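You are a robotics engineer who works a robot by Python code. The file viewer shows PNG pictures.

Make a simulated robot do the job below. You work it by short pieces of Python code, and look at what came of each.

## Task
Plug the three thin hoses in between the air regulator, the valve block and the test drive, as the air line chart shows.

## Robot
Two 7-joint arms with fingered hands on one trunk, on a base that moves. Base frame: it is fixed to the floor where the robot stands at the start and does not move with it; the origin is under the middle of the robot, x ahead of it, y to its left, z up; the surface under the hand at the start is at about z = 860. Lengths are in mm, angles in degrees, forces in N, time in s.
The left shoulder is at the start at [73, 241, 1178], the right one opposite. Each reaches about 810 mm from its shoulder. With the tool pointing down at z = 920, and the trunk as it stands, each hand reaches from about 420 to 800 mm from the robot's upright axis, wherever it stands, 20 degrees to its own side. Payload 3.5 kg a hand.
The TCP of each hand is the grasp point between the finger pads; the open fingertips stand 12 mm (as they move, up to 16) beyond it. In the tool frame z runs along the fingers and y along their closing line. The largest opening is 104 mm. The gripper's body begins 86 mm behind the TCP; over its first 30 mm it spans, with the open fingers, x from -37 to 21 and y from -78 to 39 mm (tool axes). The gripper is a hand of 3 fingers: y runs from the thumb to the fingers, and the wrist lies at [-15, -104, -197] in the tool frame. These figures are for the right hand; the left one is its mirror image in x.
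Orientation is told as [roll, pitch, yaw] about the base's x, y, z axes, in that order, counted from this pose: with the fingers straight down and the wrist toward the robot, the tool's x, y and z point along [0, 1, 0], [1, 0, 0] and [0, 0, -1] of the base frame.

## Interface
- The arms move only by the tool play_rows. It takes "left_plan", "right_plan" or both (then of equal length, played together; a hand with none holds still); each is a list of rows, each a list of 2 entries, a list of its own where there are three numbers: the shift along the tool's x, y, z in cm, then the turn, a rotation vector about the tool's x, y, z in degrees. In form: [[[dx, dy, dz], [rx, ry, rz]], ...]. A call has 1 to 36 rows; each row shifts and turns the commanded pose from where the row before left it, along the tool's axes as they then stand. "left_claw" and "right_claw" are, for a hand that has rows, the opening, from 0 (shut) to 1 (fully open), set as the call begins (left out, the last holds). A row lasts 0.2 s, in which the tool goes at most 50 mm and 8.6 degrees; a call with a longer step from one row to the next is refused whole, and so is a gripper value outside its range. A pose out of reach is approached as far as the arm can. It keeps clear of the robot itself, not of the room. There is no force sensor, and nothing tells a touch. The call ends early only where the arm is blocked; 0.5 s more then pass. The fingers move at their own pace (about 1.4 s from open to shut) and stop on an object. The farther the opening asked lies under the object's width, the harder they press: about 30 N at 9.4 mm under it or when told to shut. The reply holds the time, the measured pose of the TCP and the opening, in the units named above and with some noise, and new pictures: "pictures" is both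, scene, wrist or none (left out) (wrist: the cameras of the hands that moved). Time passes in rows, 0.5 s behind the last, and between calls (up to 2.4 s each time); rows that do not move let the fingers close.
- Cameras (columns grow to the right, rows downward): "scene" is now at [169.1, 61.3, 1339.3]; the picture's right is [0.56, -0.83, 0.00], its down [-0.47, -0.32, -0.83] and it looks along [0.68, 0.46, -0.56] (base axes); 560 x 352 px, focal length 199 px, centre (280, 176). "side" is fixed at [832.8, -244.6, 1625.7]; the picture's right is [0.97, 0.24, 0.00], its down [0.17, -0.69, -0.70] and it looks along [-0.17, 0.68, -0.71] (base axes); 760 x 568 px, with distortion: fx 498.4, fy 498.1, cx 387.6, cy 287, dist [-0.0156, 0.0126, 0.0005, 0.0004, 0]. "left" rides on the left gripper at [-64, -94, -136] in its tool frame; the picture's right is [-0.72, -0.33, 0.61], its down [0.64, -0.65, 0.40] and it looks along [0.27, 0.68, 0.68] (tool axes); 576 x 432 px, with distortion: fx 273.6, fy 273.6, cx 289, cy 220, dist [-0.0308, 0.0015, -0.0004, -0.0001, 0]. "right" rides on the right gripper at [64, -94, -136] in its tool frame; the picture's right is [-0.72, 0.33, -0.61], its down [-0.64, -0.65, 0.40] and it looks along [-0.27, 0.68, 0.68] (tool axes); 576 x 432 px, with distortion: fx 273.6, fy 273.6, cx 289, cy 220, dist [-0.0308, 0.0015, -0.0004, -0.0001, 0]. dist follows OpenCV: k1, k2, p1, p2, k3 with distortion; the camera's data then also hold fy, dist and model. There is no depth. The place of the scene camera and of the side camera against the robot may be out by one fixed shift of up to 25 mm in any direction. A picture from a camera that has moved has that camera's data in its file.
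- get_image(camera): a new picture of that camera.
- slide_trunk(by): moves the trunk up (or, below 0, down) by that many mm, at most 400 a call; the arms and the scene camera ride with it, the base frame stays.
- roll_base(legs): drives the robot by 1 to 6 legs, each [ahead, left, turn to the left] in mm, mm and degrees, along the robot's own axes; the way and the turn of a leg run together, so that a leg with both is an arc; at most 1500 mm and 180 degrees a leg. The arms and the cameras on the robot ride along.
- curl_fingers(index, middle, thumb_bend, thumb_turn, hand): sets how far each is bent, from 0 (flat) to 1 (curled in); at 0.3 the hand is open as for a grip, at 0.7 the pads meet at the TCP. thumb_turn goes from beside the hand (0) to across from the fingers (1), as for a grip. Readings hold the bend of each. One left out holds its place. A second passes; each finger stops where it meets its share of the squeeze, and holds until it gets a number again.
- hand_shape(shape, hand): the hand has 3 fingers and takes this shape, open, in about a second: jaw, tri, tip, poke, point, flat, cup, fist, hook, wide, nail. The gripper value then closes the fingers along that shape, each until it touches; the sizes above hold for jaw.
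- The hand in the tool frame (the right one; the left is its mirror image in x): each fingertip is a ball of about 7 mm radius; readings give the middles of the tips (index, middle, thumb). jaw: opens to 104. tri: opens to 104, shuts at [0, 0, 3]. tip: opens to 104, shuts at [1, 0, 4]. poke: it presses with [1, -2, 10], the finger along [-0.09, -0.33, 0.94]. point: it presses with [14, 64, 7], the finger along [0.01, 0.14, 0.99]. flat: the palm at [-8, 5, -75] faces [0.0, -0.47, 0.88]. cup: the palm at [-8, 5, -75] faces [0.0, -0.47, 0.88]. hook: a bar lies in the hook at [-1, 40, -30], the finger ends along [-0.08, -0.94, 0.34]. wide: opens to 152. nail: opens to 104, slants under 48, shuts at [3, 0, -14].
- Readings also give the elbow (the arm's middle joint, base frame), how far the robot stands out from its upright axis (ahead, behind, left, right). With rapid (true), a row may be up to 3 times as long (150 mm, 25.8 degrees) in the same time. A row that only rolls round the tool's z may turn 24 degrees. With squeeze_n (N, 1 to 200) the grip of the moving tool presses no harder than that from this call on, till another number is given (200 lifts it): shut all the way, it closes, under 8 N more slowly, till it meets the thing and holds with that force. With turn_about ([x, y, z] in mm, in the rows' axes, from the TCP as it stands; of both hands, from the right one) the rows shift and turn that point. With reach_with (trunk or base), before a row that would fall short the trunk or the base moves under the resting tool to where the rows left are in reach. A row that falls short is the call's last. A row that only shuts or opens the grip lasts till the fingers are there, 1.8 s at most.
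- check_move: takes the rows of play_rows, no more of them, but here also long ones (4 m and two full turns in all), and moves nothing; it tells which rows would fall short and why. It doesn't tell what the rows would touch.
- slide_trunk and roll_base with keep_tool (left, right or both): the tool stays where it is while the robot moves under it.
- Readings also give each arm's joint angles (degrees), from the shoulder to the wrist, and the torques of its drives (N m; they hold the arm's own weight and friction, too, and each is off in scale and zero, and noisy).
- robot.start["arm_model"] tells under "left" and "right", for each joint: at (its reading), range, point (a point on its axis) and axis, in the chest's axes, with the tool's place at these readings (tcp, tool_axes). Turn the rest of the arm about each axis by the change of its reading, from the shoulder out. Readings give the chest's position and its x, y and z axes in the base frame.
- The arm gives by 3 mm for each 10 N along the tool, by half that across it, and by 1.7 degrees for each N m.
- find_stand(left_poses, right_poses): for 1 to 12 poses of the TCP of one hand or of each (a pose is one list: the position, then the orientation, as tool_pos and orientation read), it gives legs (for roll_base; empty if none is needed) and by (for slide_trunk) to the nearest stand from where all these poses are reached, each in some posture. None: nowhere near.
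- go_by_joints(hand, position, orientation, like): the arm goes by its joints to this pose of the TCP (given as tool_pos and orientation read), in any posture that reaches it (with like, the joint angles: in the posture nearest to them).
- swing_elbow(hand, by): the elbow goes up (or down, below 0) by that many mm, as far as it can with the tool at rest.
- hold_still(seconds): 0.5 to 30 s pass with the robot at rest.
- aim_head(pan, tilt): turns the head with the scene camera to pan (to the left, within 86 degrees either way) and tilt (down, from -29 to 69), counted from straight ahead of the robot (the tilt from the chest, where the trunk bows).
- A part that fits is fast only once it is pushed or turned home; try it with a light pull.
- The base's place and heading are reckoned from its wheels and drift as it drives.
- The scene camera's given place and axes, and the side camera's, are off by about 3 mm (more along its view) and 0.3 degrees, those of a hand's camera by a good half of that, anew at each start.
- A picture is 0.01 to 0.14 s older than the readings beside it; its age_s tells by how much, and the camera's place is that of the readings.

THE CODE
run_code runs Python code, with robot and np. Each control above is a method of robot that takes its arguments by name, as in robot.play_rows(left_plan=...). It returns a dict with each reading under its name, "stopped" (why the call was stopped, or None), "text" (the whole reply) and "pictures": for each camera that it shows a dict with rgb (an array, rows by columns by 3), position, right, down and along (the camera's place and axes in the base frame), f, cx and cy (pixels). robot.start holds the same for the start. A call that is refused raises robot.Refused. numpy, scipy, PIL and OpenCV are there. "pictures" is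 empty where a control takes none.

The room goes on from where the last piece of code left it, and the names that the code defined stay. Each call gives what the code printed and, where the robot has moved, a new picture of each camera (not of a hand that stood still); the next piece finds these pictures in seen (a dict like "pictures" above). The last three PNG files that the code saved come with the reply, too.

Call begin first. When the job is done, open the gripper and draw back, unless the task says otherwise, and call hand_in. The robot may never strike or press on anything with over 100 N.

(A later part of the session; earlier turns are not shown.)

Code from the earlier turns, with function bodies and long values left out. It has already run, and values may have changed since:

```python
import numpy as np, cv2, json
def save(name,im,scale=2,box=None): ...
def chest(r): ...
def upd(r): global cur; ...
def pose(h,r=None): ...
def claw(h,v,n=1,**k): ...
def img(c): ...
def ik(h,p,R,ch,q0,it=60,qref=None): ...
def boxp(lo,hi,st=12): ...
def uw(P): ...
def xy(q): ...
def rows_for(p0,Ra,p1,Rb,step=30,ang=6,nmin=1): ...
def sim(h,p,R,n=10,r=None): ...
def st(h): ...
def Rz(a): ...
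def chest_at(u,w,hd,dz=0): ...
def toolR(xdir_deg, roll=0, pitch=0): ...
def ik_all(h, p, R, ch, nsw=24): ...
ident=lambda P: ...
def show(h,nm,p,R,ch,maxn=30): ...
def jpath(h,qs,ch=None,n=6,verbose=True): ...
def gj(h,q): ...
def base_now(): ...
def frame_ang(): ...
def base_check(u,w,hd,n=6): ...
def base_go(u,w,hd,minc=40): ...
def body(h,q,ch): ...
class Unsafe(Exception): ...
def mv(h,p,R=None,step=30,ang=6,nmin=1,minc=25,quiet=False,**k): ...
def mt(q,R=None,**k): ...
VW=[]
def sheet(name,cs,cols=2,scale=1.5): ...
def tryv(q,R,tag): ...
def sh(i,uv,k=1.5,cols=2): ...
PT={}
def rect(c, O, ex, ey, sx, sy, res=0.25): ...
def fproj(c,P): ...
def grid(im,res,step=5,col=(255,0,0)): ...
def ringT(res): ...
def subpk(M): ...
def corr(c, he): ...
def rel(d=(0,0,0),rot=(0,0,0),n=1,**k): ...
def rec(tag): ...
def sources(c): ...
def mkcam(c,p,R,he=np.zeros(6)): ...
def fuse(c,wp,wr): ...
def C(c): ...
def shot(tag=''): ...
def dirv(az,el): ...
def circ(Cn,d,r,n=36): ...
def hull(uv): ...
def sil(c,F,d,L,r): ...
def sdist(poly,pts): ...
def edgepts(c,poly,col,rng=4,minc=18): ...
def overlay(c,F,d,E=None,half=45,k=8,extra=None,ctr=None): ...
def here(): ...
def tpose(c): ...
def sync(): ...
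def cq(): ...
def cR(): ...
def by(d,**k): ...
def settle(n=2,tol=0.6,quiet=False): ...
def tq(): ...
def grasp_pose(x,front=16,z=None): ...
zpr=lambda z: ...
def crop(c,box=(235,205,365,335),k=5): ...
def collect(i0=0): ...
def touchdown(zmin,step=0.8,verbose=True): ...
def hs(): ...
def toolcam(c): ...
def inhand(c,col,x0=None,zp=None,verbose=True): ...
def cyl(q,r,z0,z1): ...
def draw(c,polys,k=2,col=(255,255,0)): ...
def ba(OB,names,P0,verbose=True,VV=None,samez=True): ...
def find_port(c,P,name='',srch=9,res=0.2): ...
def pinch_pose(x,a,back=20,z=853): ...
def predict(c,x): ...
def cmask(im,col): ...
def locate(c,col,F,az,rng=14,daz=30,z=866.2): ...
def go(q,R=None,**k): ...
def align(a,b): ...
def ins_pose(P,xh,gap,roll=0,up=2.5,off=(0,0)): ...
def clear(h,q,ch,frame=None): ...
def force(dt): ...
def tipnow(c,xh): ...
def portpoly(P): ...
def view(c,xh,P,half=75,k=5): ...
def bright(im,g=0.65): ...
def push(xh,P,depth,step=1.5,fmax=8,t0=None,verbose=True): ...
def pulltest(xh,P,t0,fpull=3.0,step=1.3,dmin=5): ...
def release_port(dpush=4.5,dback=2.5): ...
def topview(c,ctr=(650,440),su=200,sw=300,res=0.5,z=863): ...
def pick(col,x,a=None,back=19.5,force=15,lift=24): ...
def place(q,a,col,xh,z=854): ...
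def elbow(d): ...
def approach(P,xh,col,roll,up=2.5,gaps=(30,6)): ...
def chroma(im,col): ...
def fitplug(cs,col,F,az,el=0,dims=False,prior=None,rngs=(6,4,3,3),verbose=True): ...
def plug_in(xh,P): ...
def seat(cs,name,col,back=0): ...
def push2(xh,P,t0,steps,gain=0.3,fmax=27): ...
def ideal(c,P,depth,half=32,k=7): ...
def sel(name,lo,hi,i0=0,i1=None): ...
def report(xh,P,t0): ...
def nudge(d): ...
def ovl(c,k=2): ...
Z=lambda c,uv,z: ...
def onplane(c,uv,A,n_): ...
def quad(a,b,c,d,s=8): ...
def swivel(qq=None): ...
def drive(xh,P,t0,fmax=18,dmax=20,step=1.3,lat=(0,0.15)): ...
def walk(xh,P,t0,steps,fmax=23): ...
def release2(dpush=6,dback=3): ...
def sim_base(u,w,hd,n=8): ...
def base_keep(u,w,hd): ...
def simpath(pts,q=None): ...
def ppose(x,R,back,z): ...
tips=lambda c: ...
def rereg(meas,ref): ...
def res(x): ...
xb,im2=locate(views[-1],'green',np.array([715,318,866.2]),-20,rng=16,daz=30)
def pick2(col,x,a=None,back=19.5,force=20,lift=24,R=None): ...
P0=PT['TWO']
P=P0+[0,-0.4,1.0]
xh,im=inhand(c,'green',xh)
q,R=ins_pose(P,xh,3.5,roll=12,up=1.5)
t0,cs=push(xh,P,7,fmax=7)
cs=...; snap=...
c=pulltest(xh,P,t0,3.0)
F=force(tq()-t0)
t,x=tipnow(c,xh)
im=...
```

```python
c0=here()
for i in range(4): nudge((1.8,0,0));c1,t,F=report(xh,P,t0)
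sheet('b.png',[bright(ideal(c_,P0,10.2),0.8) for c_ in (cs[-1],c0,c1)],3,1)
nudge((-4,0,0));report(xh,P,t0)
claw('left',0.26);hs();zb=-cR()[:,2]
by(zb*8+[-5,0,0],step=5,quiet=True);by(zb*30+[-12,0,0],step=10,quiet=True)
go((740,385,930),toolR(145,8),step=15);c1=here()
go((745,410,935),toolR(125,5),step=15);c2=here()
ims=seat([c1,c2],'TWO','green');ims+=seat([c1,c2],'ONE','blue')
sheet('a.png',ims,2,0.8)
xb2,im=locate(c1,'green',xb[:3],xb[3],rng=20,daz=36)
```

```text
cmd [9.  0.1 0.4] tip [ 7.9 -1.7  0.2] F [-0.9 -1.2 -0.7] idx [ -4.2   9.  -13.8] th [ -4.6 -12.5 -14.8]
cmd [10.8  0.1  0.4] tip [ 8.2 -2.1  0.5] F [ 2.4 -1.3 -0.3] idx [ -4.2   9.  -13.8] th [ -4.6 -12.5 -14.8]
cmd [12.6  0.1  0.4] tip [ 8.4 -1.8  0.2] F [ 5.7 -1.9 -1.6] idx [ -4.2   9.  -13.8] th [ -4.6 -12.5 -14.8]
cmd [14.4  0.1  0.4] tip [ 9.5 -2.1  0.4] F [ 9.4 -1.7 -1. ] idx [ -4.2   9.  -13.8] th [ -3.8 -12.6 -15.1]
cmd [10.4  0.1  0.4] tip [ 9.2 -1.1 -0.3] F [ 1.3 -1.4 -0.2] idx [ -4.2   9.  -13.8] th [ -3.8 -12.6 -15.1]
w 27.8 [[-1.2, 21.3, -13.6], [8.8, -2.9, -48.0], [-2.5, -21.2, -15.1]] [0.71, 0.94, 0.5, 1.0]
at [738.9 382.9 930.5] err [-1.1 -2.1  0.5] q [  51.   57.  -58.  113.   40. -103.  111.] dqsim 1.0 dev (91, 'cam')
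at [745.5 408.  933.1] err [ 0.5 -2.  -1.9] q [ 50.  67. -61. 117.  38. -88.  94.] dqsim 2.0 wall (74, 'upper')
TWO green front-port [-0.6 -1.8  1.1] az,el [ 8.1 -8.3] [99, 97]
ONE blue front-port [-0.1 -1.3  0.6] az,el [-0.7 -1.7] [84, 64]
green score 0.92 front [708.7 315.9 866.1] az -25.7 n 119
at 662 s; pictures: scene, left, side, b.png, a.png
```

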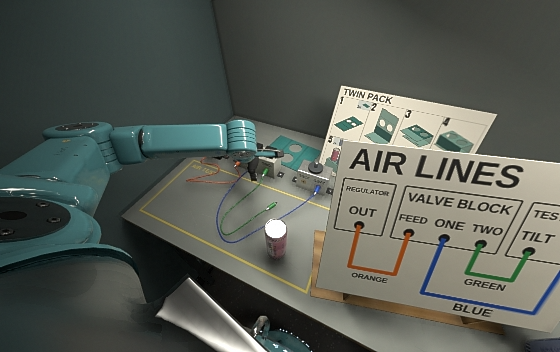

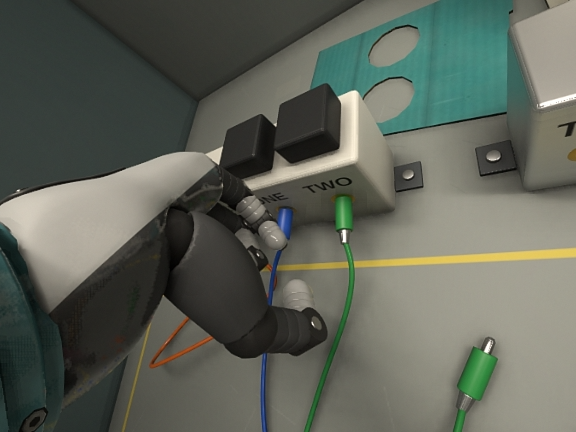

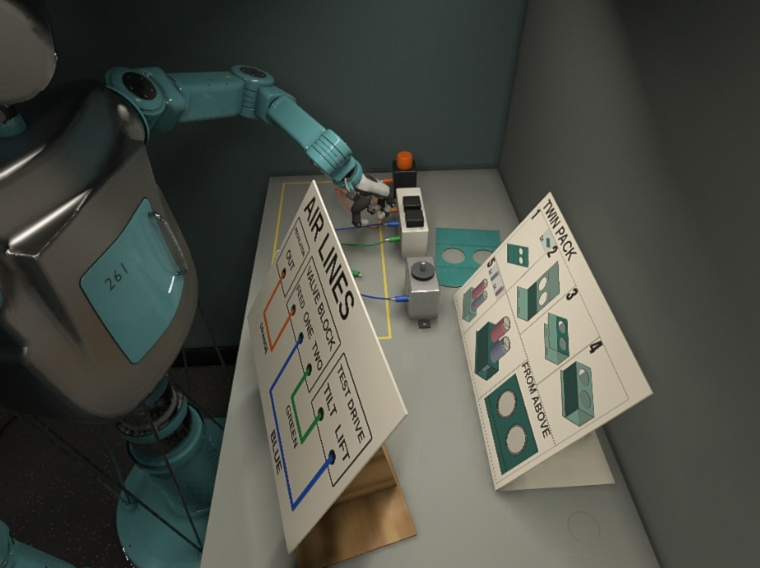

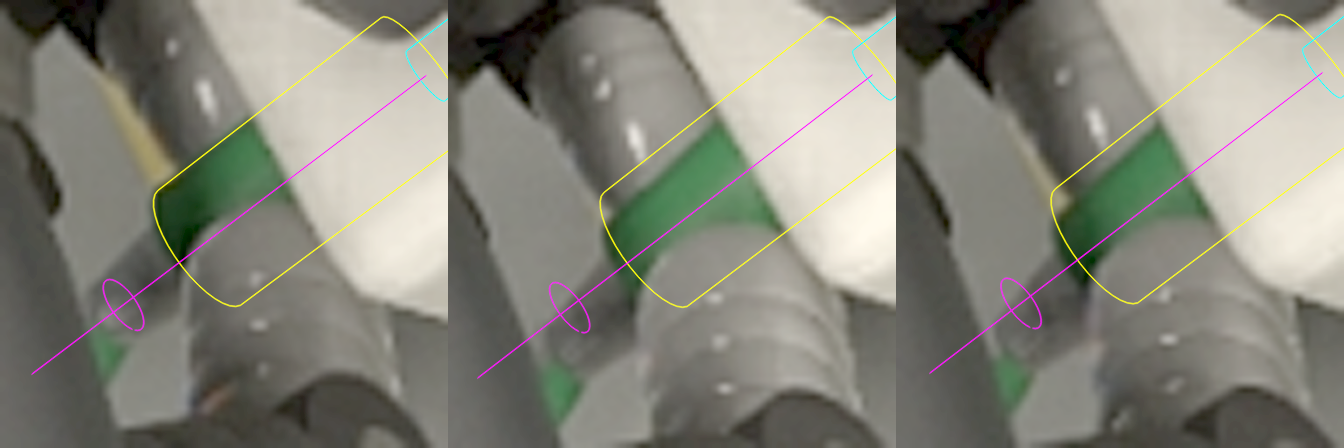

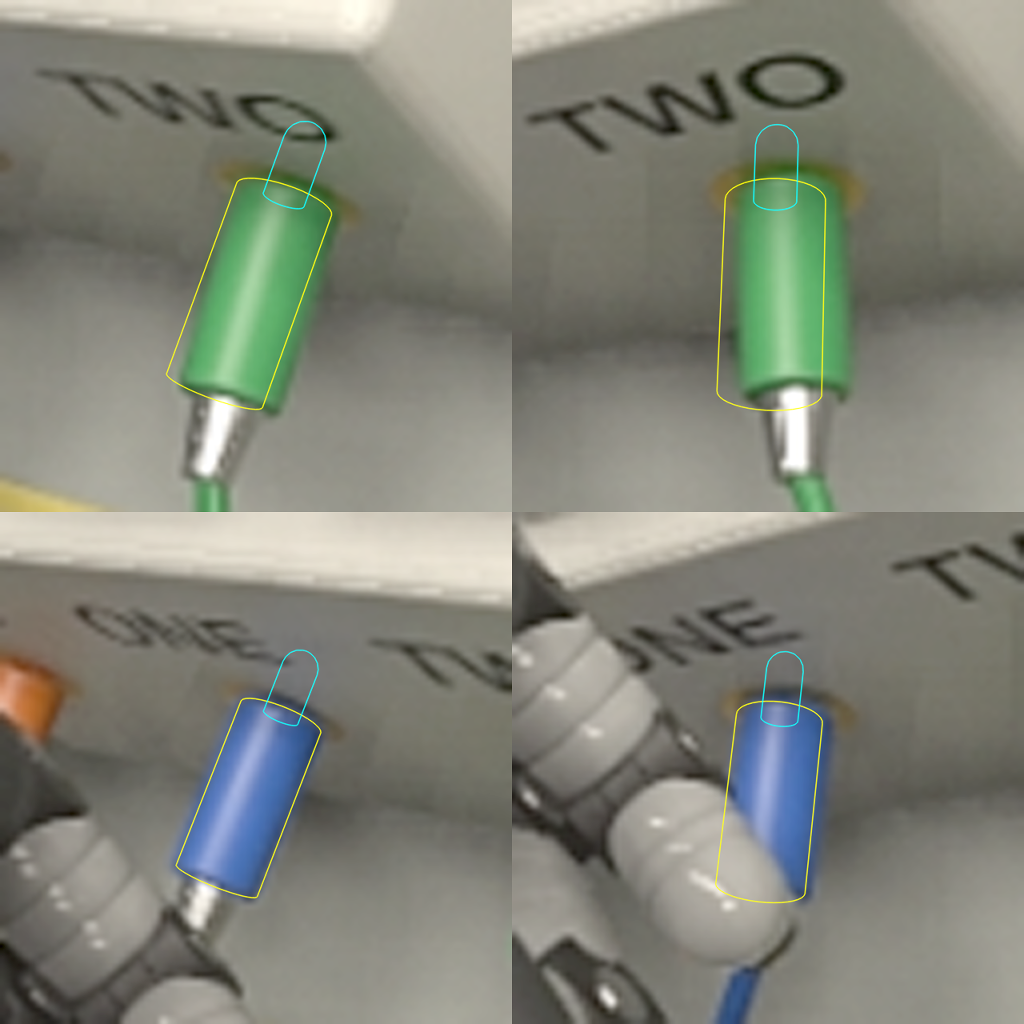

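```python
xb=xb2
for a in (160,168,175):
    q,R=pinch_pose(xb,a,13,853);print(a);simpath([(np.array([730,350,915]),toolR(150,3)),(q+[0,0,45],R),(q,R)])
print(swivel())
```

```text
160
[730 350 915] [  51.   49.  -62.  113.   32. -113.  120.] sw 72 0.0 {'chart': (75, 'fore'), 'can': (86, 'hand'), 'wall': (80, 'upper'), 'dev': (74, 'cam')}
[694. 323. 898.] [  65.   44.  -85.  113.   44. -115.  147.] sw 82 0.0 {'chart': (33, 'fore'), 'can': (42, 'hand'), 'table': (86, 'hand'), 'dev': (73, 'cam')}
[694. 323. 853.] [  61.   42.  -88.  108.   40. -109.  147.] sw 83 0.1 {'chart': (35, 'fore'), 'can': (18, 'hand'), 'table': (41, 'hand'), 'dev': (59, 'cam')}
168
[730 350 915] [  51.   49.  -62.  113.   32. -113.  120.] sw 72 0.0 {'chart': (75, 'fore'), 'can': (86, 'hand'), 'wall': (80, 'upper'), 'dev': (74, 'cam')}
[694. 323. 898.] [  68.   43.  -89.  110.   51. -115.  155.] sw 85 0.0 {'chart': (34, 'fore'), 'can': (48, 'hand'), 'table': (86, 'hand'), 'dev': (63, 'cam')}
[694. 323. 853.] [  65.   41.  -92.  104.   47. -110.  155.] sw 86 0.1 {'chart': (36, 'fore'), 'can': (27, 'hand'), 'table': (41, 'hand'), 'dev': (44, 'cam')}
175
[730 350 915] [  51.   49.  -62.  113.   32. -113.  120.] sw 72 0.0 {'chart': (75, 'fore'), 'can': (86, 'hand'), 'wall': (80, 'upper'), 'dev': (74, 'cam')}
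[694. 323. 898.] [  71.   41.  -91.  107.   56. -115.  162.] sw 86 0.0 {'chart': (37, 'fore'), 'can': (53, 'hand'), 'table': (86, 'hand'), 'dev': (53, 'cam')}
[694. 323. 853.] [  67.   39.  -93.  101.   52. -110.  161.] sw 87 0.1 {'chart': (40, 'fore'), 'can': (35, 'hand'), 'table': (41, 'hand'), 'dev': (32, 'cam')}
84
at 662 s; pictures: none, as the robot has not moved
```

```python
claw('left',0.23)
go((730,350,915),toolR(150,3),step=15,minc=30)
elbow(25)
q,R=pinch_pose(xb,171,13.5,892);go(q,R,step=10,minc=25);c=settle();print(swivel())
x2,im=locate(c,'green',xb[:3],xb[3],rng=6,daz=12)
sheet('a.png',[bright(im,0.8)],1,1);st('left')
```

```text
at [730.9 349.8 914.6] err [ 0.9 -0.2 -0.4] q [  50.   48.  -62.  113.   32. -112.  120.] dqsim 1.0 dev (73, 'cam')
left uwz [731.1 349.7 914.7] o [-0.1  3.2 77.9] q [  58.2   50.5  -71.9  112.5   37.4 -108.8  124.8] w 24.8 elb [ 548.   525.7 1138.8]
    {'chart': (75, 'fore'), 'poster': (202, 'fing'), 'can': (87, 'hand'), 'can2': (526, 'cam'), 'wall': (137, 'upper'), 'table': (104, 'hand'), 'dev': (73, 'cam')}
at [693.1 324.3 892.8] err [-0.6  1.2  0.8] q [  68.   42.  -89.  108.   52. -115.  157.] dqsim 0.0 chart (37, 'fore')
settled, left [ 0.4 -0.3 -0.7] [-0.  -0.2 -0.1]
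84
green score 0.86 front [709.7 316.  866.1] az -26.4 n 94
left uwz [693.1 324.3 892.8] o [ 0.2  0.  98.9] q [  68.    41.9  -88.6  108.    52.1 -115.2  157.3] w 24.8 elb [ 582.   482.  1148.8]
    {'chart': (37, 'fore'), 'poster': (197, 'cam'), 'can': (47, 'hand'), 'can2': (477, 'fore'), 'wall': (179, 'upper'), 'table': (81, 'hand'), 'dev': (55, 'cam')}
at 668 s; pictures: scene, left, side, a.png
```

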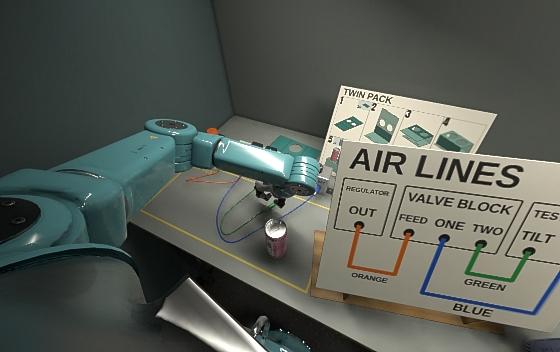

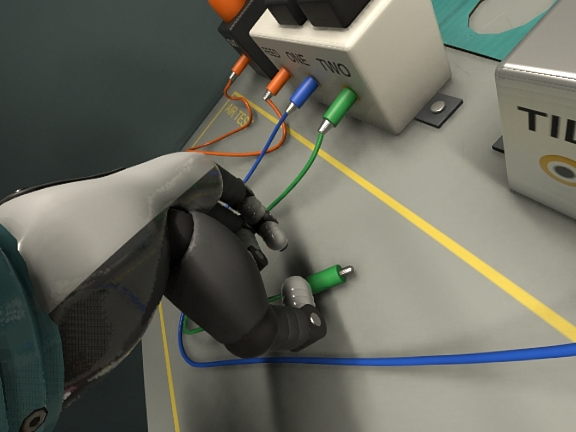

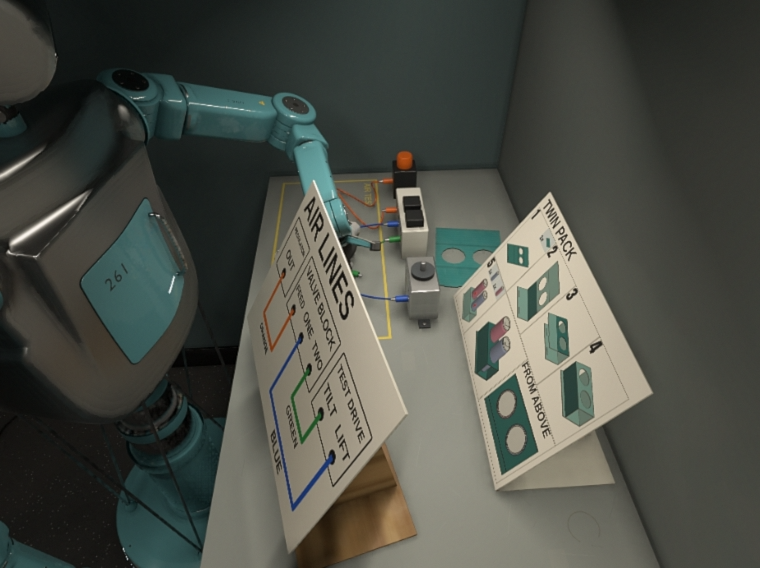

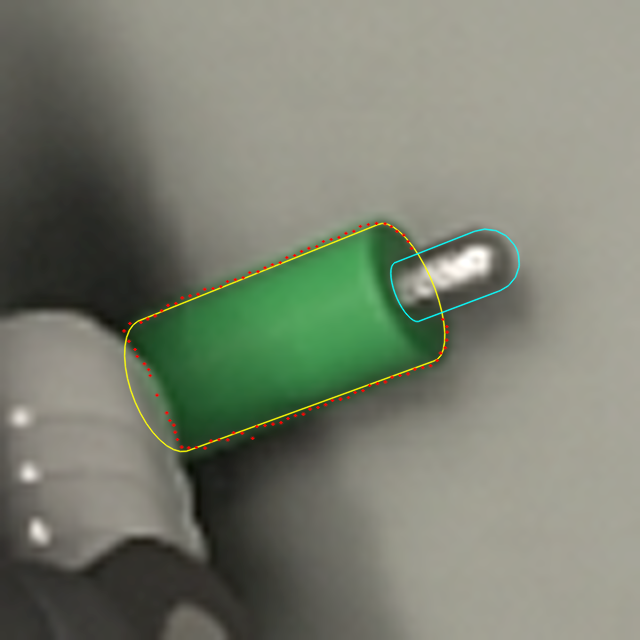

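```python
xh=pick2('green',x2,a=171,back=13.5,force=10,lift=14)
simpath([(np.array([732,348,862.]),toolR(148)),(np.array([732,348,853.]),toolR(148))])
```

```text
at [694.5 323.6 865.9] err [-0.3  0.1 -0.1] q [  66.   41.  -90.  104.   49. -112.  157.] dqsim 1.0 can (36, 'hand')
settled, left [-0.6  0.   0.1] [ 0.  -0.2 -0.2]
green score 0.67 front [709.6 316.1 866.1] az -25.9 n 84
at [694.1 322.7 857.9] err [-0.6 -0.7  1.4] q [  65.   40.  -90.  103.   48. -111.  157.] dqsim 0.0 can (33, 'hand')
down at [694.8 323.5 852.7] [695.  324.5 852.8]
w 9.4 [[-2.6, 11.2, -14.9], [8.6, -4.3, -53.6], [-2.5, -13.4, -15.1]] [0.74, 0.97, 0.5, 1.0]
w 8.5 [[-2.5, 9.7, -13.6], [9.0, -2.7, -58.0], [-2.5, -13.4, -15.1]] [0.75, 1.0, 0.5, 1.0]
in hand: front [17.8 -2.6 12.9] az,el [-4.1 -3.1] tip [28.  -3.3 12.4] fingers mid [ 2.5 -1.9 14.3] n 87
at [694.3 324.5 865.9] err [-0.5  1.  -0.8] q [  66.   41.  -91.  105.   50. -112.  157.] dqsim 1.0 can (36, 'hand')
w 7.9 [[-2.5, 9.7, -13.6], [9.6, -1.5, -59.1], [-2.5, -13.4, -15.1]] [0.74, 1.0, 0.5, 1.0]
in hand: front [18.  -2.6 12.9] az,el [-3.8 -2.5] tip [28.2 -3.2 12.5] fingers mid [ 2.5 -1.9 14.3] n 90
[732. 348. 862.] [ 70.  48. -97. 107.  39. -97. 136.] sw 93 0.0 {'chart': (53, 'fore'), 'can': (37, 'hand'), 'table': (50, 'hand'), 'dev': (42, 'cam')}
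[732. 348. 853.] [ 70.  47. -98. 106.  38. -96. 136.] sw 94 0.0 {'chart': (85, 'fore'), 'can': (40, 'fore'), 'table': (41, 'hand'), 'dev': (45, 'cam')}
at 676 s; pictures: scene, left, side, a.png
```

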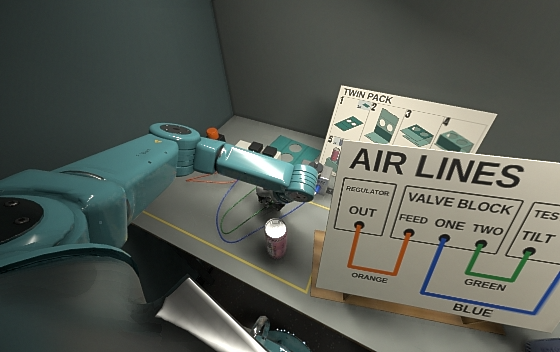

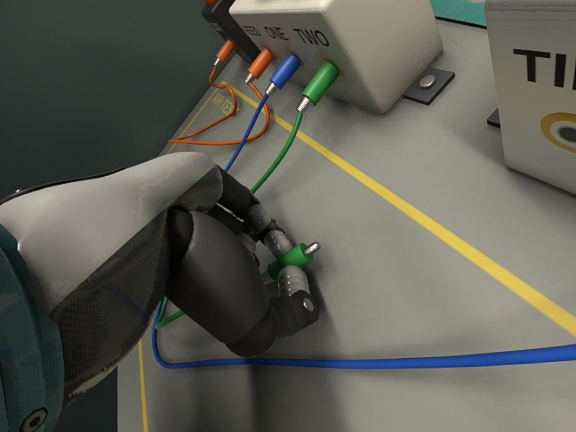

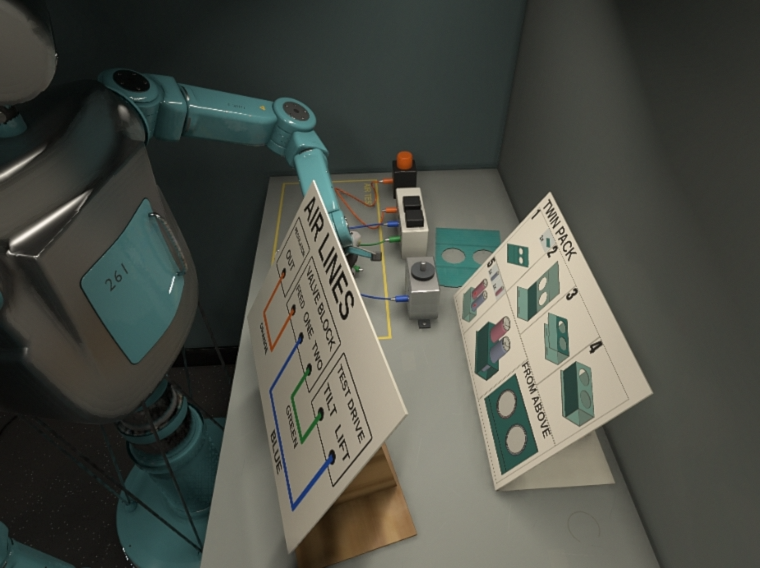

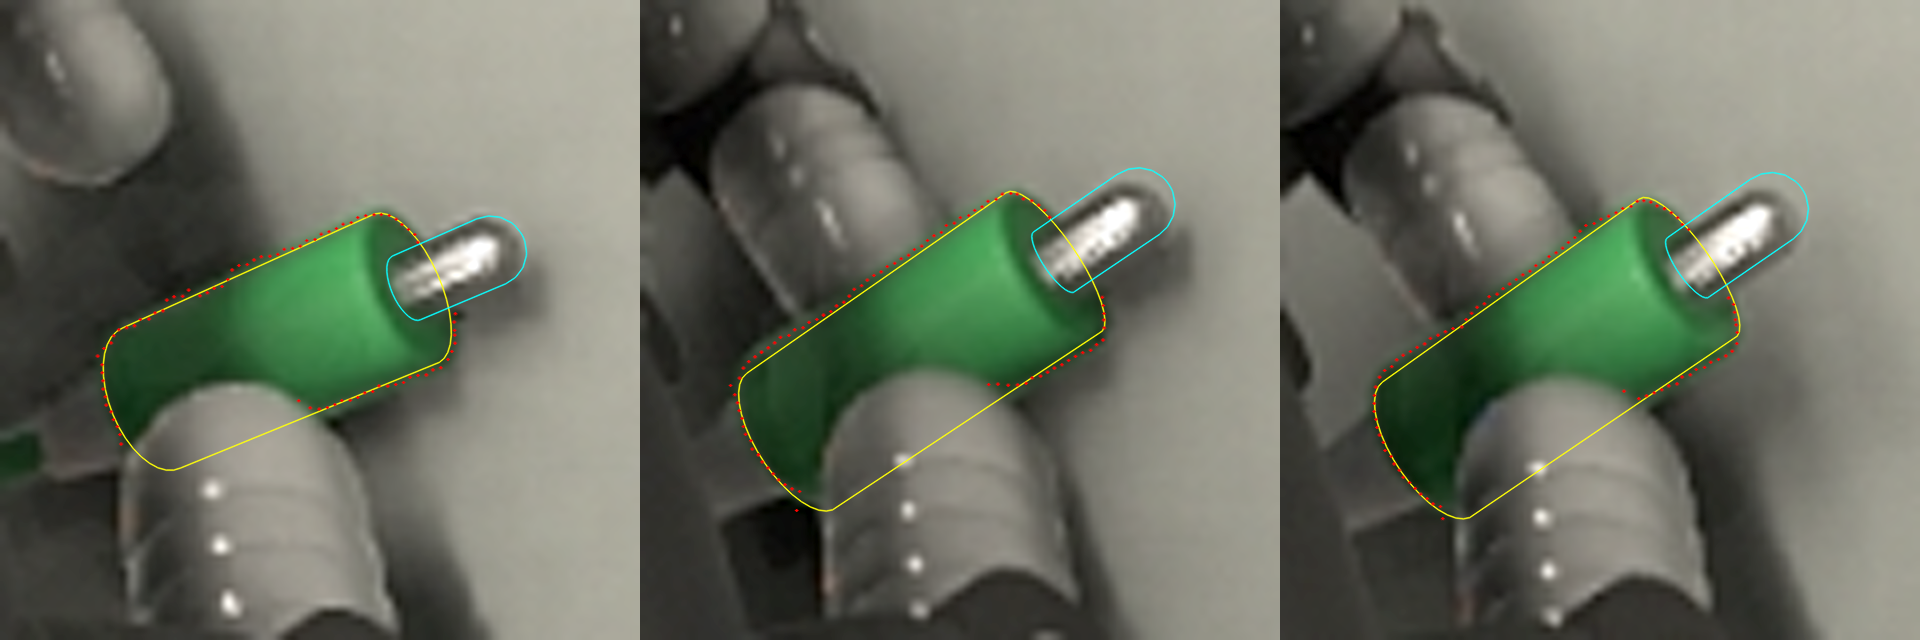

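```python
simpath([(np.array([737,328,862.]),toolR(152)),(np.array([737,328,853.]),toolR(152))])
go((737,328,864),toolR(152),step=8,minc=25);c=settle();xh,im=inhand(c,'green',xh)
go((737,328,853.7),step=3,minc=25)
claw('left',0.22);c2=here();xp=predict(c2,xh)
by((0,0,16),step=5,minc=25);c3=here()
xb,im2=locate(c3,'green',xp[:3],xp[3],rng=10,daz=24)
sheet('a.png',[bright(im,0.8),bright(im2,0.8)],2,0.8)
q,R=pinch_pose(xb,xb[3]+180,19.5,853);simpath([(q,R)])
```

```text
[737. 328. 862.] [  70.   43.  -96.  103.   42. -100.  139.] sw 91 0.0 {'chart': (52, 'fore'), 'can': (37, 'hand'), 'table': (50, 'hand'), 'dev': (35, 'cam')}
[737. 328. 853.] [ 69.  43. -96. 102.  41. -99. 139.] sw 91 0.0 {'chart': (72, 'fore'), 'can': (46, 'hand'), 'table': (41, 'hand'), 'dev': (32, 'cam')}
at [737.5 329.1 863.8] err [ 0.5  1.1 -0.2] q [  70.   43.  -95.  103.   41. -101.  138.] dqsim 1.0 dev (34, 'cam')
settled, left [0.6 0.6 0.1] [-0.   0.2  0.2]
in hand: front [18.1 -2.5 13. ] az,el [-3.7 -2.3] tip [28.3 -3.2 12.6] fingers mid [ 2.5 -1.9 14.3] n 90
at [735.6 326.9 853.6] err [-1.4 -1.1 -0.1] q [  69.   43.  -95.  102.   40. -100.  139.] dqsim 0.0 dev (33, 'cam')
at [735.8 327.4 869.6] err [-1.2 -0.6 -0.1] q [  70.   44.  -94.  104.   41. -102.  138.] dqsim 0.0 dev (39, 'cam')
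green score 0.68 front [751.  316.6 866.1] az -31.2 n 78
[732. 329. 853.] [ 68.  44. -96. 104.  39. -99. 137.] sw 91 0.0 {'chart': (68, 'fore'), 'can': (39, 'hand'), 'table': (41, 'hand'), 'dev': (39, 'cam')}
at 682 s; pictures: scene, left, side, a.png
```

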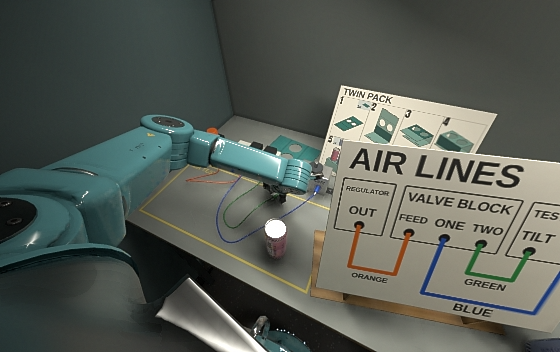

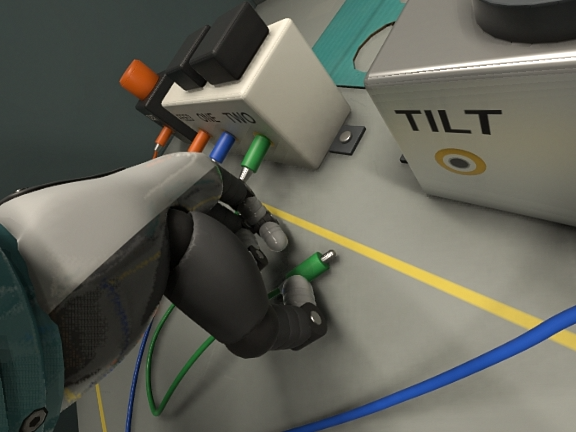

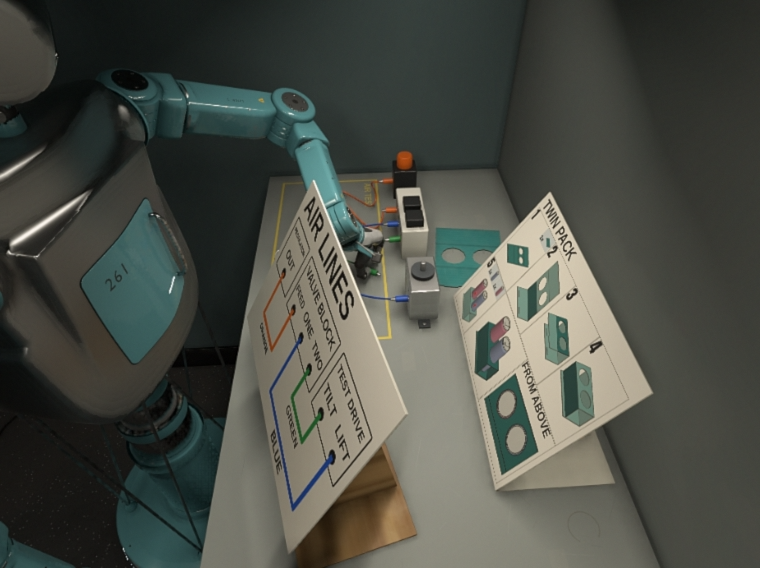

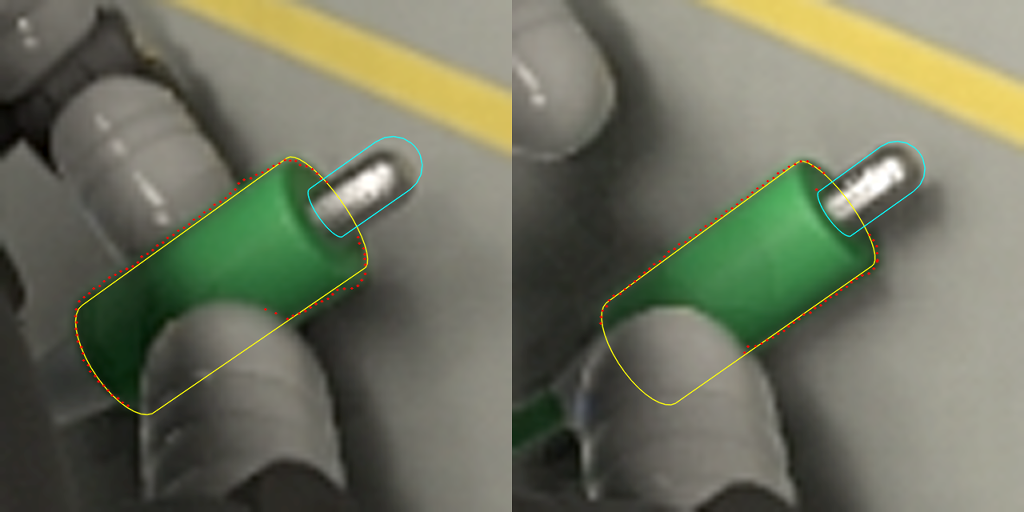

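```python
i1=len(VW)-6
xh=pick2('green',xb,a=xb[3]+180,back=19.5,force=20)
D=[]
for i in range(i1,len(VW)):
    c=C(VW[i]);f=find_port(c,PT['TILT'],'TILT',srch=5)
    if f and f[1]>0.8: D.append(f[3]-PT['TILT']);print(i,round(f[1],2),f[3]-PT['TILT'],'cam',uw(c['position']).round(0))
print(np.mean(D,0))
```

```text
at [731.8 328.3 866.9] err [-0.4 -0.7  0.9] q [  71.   44.  -97.  106.   40. -100.  138.] dqsim 2.0 can (43, 'hand')
settled, left [-0.4  0.3 -1.3] [0.  0.1 0.2]
green score 0.73 front [750.1 316.7 866.1] az -31.8 n 92
at [731.5 328.5 858. ] err [-0.3 -0.7  1.5] q [ 70.  44. -97. 105.  40. -99. 138.] dqsim 0.0 can (40, 'hand')
down at [731.8 329.1 851.2] [732.5 329.3 853. ]
w 10.3 [[-2.5, 9.3, -15.0], [7.7, -4.5, -49.8], [-3.2, -14.0, -16.0]] [0.75, 0.95, 0.5, 1.0]
w 6.8 [[-3.5, 9.1, -13.7], [7.8, -3.1, -57.3], [-2.8, -12.2, -16.8]] [0.75, 1.0, 0.5, 1.0]
in hand: front [22.3 -1.6 13.1] az,el [-0.2 -1. ] tip [32.5 -1.6 12.9] fingers mid [ 3.1 -1.5 15.2] n 99
at [733.2 329.5 876.5] err [1.4 0.4 1.3] q [  71.   45.  -95.  107.   41. -101.  137.] dqsim 1.0 dev (50, 'cam')
w 6.1 [[-3.5, 9.1, -13.7], [7.8, -2.1, -57.1], [-2.2, -12.1, -16.3]] [0.75, 1.0, 0.5, 1.0]
in hand: front [22.2 -1.6 12.9] az,el [-0.3 -0.5] tip [32.4 -1.6 12.8] fingers mid [ 2.9 -1.5 15. ] n 96
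513 0.94 [ 0.  -0.2  0.4] cam [750. 215. 997.]
514 0.94 [ 0.  -0.7  0.1] cam [748. 213. 998.]
515 0.95 [ 0.  -0.3 -0.3] cam [748. 213. 988.]
516 0.94 [ 0.  -0.1  0. ] cam [ 748.  214. 1003.]
517 0.96 [ 0.  -0.4 -0.3] cam [736. 213. 999.]
518 0.96 [ 0.  -0.1 -1.3] cam [737. 215. 999.]
519 0.96 [ 0.  -0.1 -0.4] cam [ 738.  214. 1001.]
520 0.97 [ 0.  -0.2  0. ] cam [737. 214. 991.]
521 0.97 [ 0.   0.3 -0.4] cam [737. 215. 990.]
522 0.97 [ 0.  -0.  -0.6] cam [738. 215. 988.]
523 0.97 [ 0.  -0.5  0.5] cam [738. 214. 988.]
524 0.97 [ 0.  -0.3  0.8] cam [738. 214. 987.]
525 0.97 [0.  0.  0.4] cam [738. 215. 987.]
526 0.95 [ 0.  -0.   0.5] cam [ 738.  215. 1011.]
[ 0.  -0.2 -0. ]
at 690 s; pictures: scene, left, side, a.png
```

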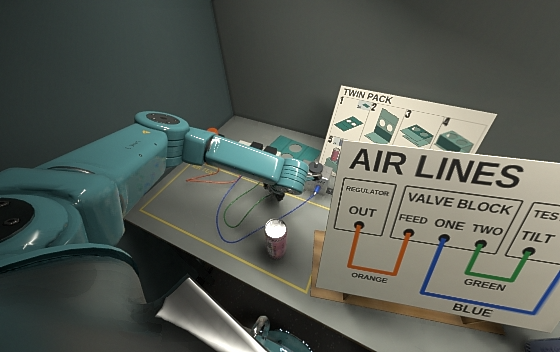

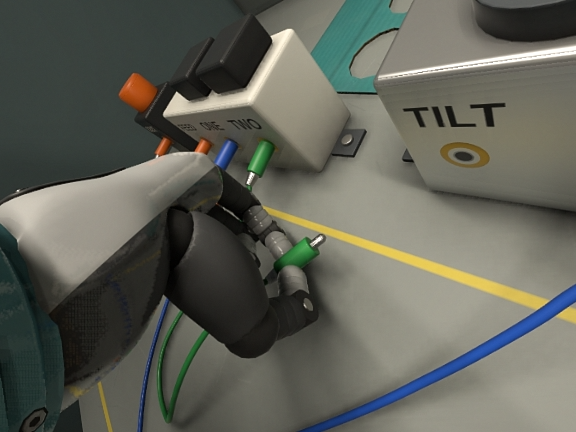

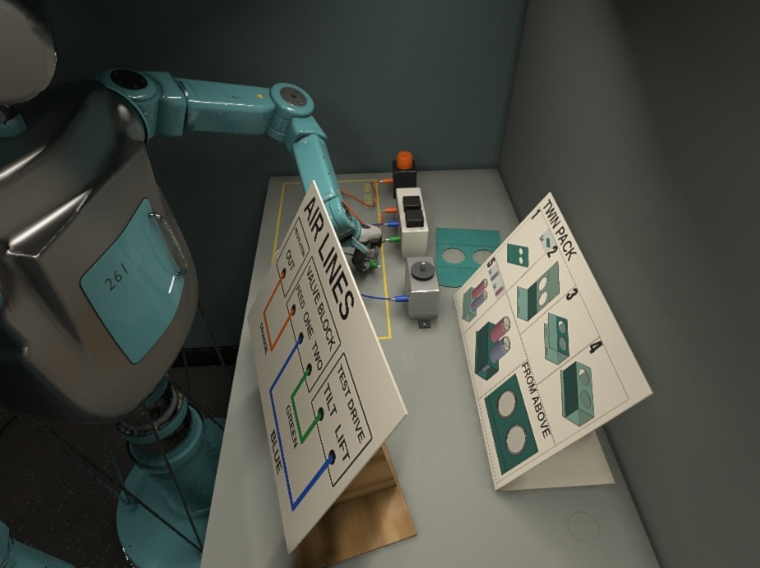

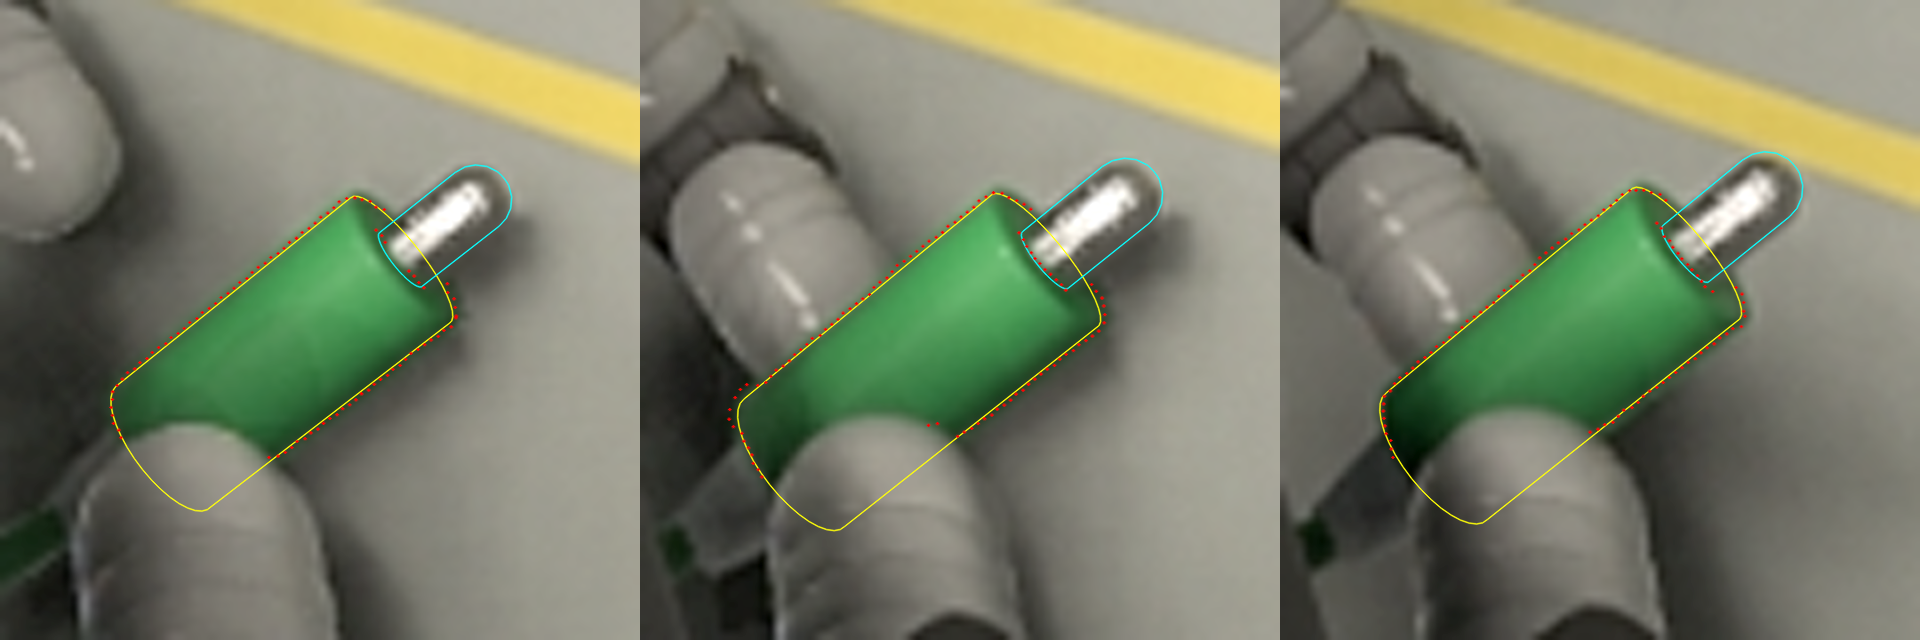

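```python
P0=PT['TILT'];P=P0+[0,0,1.0]
claw('left',0.0,n=2,squeeze_n=27)
q,R=ins_pose(P,xh,18,roll=22,up=1.5);simpath([(np.array([745,300,895]),toolR(165,12)),(q,R),ins_pose(P,xh,-12,roll=22,up=1.5)])
go((745,300,895),toolR(165,12),step=10,minc=28)
go(q,R,step=8,minc=28);c=settle(n=2,tol=0.4)
x2,im=inhand(c,'green',xh);t,x=tipnow(c,x2);print('tip-port',t-P,x[3:])
sheet('a.png',[bright(im,0.8),cv2.resize(bright(view(c,x2,P),0.8),(640,640))],2,1);st('left');print(swivel())
```

```text
[745 300 895] [  71.   43.  -86.   99.   55. -101.  142.] sw 85 0.0 {'chart': (65, 'fore'), 'can': (60, 'hand'), 'table': (67, 'hand'), 'dev': (39, 'cam')}
[759. 252. 887.] [ 68.  38. -80.  92.  60. -97. 154.] sw 80 0.0 {'chart': (75, 'fore'), 'table': (78, 'hand'), 'dev': (40, 'cam')}
[789. 252. 887.] [ 70.  35. -79.  83.  61. -95. 149.] sw 80 0.0 {'chart': (84, 'fore'), 'table': (78, 'hand'), 'dev': (40, 'cam')}
at [744.7 300.2 895.3] err [-0.3  0.2  0.3] q [  72.   43.  -86.   99.   56. -101.  143.] dqsim 1.0 dev (42, 'cam')
at [760.  251.  888.4] err [ 0.7 -0.9  1.6] q [ 68.  38. -79.  92.  60. -97. 154.] dqsim 1.0 dev (41, 'cam')
settled, left [-0.   0.   0.2] [ 0.1  0.1 -0. ]
in hand: front [20.6 -1.4 12. ] az,el [-0.3 -1.2] tip [30.8 -1.4 11.8] fingers mid [ 3.3 -1.1 14.9] n 92
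tip-port [-19.6  -0.2  -1.3] [-0.2  1. ]
left uwz [758.7 252.  886.9] o [ -2.   21.8 107.8] q [ 67.9  37.7 -79.4  91.9  60.3 -97.1 154.5] w 5.3 elb [ 592.3  461.2 1146.8]
    {'chart': (81, 'fore'), 'poster': (138, 'fing'), 'can': (111, 'hand'), 'can2': (499, 'fore'), 'wall': (198, 'upper'), 'table': (78, 'hand'), 'dev': (41, 'cam')}
80
at 694 s; pictures: scene, left, side, a.png
```

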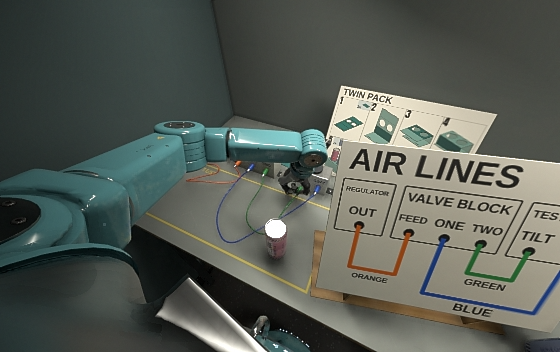

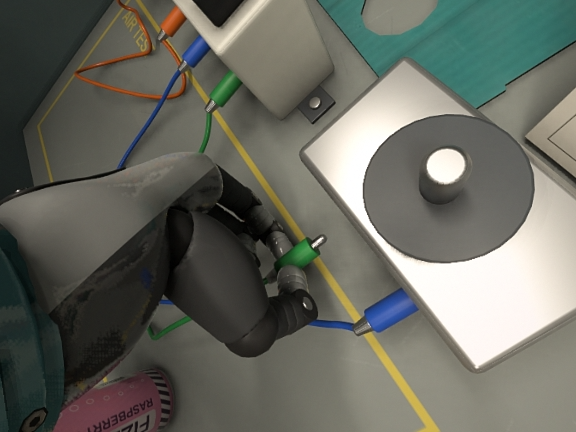

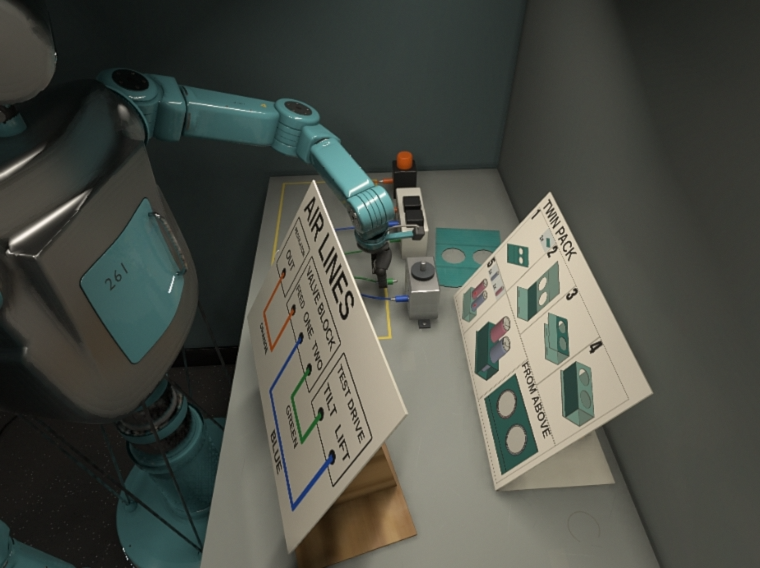

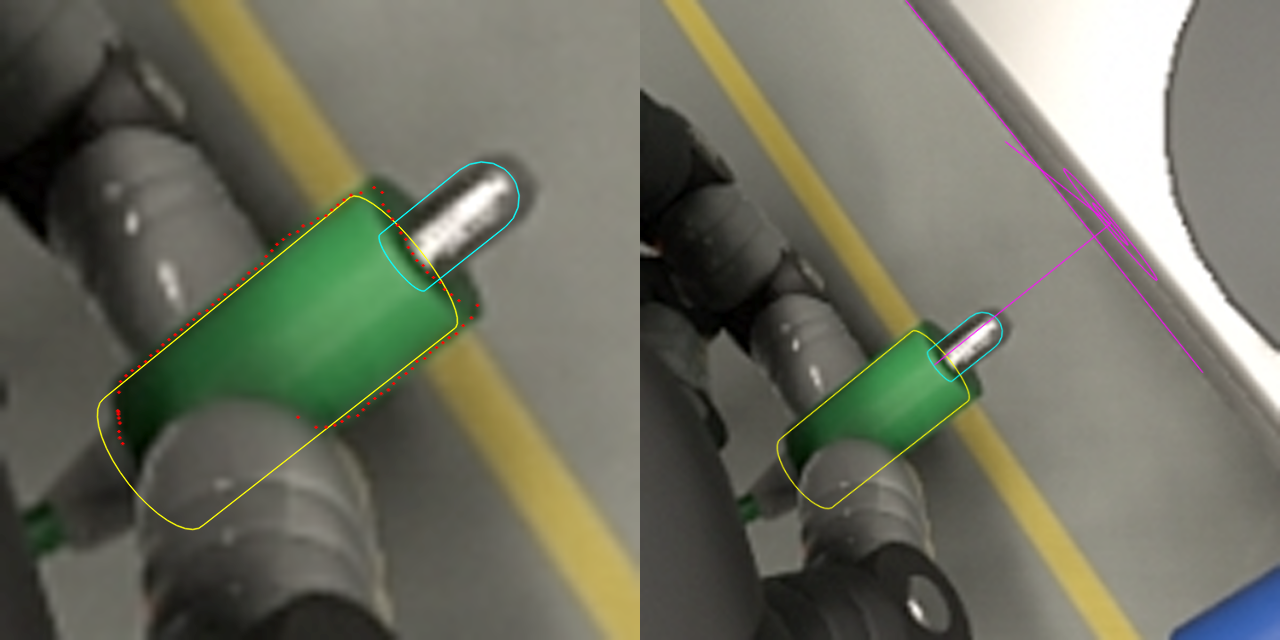

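```python
xh=xh.copy();xh[:5]=[22.5,-1.5,12.6,-0.3,-0.8]
q,R=ins_pose(P,xh,3.5,roll=22,up=1.5);go(q,R,step=5);c=settle(n=3,tol=0.3)
t,x=tipnow(c,xh);print('tip-port',t-P,x[3:])
save('b.png',bright(view(c,xh,P),0.8),1)
t0,cs=push(xh,P,7,fmax=7)
sheet('a.png',[bright(crop(c,(255,215,345,305),5)) for c in cs[-8:]],4,1)
```

```text
at [774.1 251.2 886.5] err [ 0.5 -0.8 -0.5] q [ 68.  36. -79.  88.  60. -96. 152.] dqsim 0.0 dev (40, 'cam')
settled, left [ 0.4  0.9 -0.3] [ 0.1 -0.2  0. ]
tip-port [-3.8 -1.   0.2] [-0.   1.3]
cmd -2.0 tip [-2.8 -0.3 -0.3] F [0. 0. 0.] dt [0. 0. 0. 0.] idx [ -4.8   9.1 -13.9] th [ -2.7 -12.7 -15.3]
cmd -0.5 tip [-1.  -0.9  0.2] F [-0.   0.4 -0.1] dt [ 0.39 -0.05 -0.06  0.07] idx [ -4.8   9.1 -13.9] th [ -2.7 -12.7 -15.3]
cmd 1.0 tip [ 0.9 -0.5  0.2] F [ 1.  -1.1 -0.2] dt [ 0.49 -0.09  0.31  0.05] idx [ -4.8   9.1 -13.9] th [ -2.7 -12.7 -15.3]
cmd 2.5 tip [ 1.5 -0.6 -0. ] F [ 1.6 -1.2  0.2] dt [ 0.45 -0.21  0.4   0.04] idx [ -4.8   9.1 -13.9] th [ -2.7 -12.7 -15.3]
cmd 4.0 tip [ 3.  -0.7 -0.2] F [ 3.3 -0.5 -0.1] dt [-0.49 -0.51  0.43  0.15] idx [ -3.3   8.8 -14.1] th [ -2.7 -12.7 -15.3]
cmd 5.5 tip [ 3.1 -0.5 -0.3] F [ 4.5 -0.8 -0.3] dt [-0.26 -0.75  0.63  0.13] idx [ -2.6   8.8 -13.9] th [ -2.7 -12.7 -15.3]
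cmd 7.0 tip [ 4.3 -1.3  0.1] F [ 5.9 -0.6 -0.5] dt [-0.73 -1.    0.74  0.12] idx [ -2.6   8.8 -13.9] th [ -2.7 -12.7 -15.3]
at 701 s; pictures: scene, left, side, b.png, a.png
```

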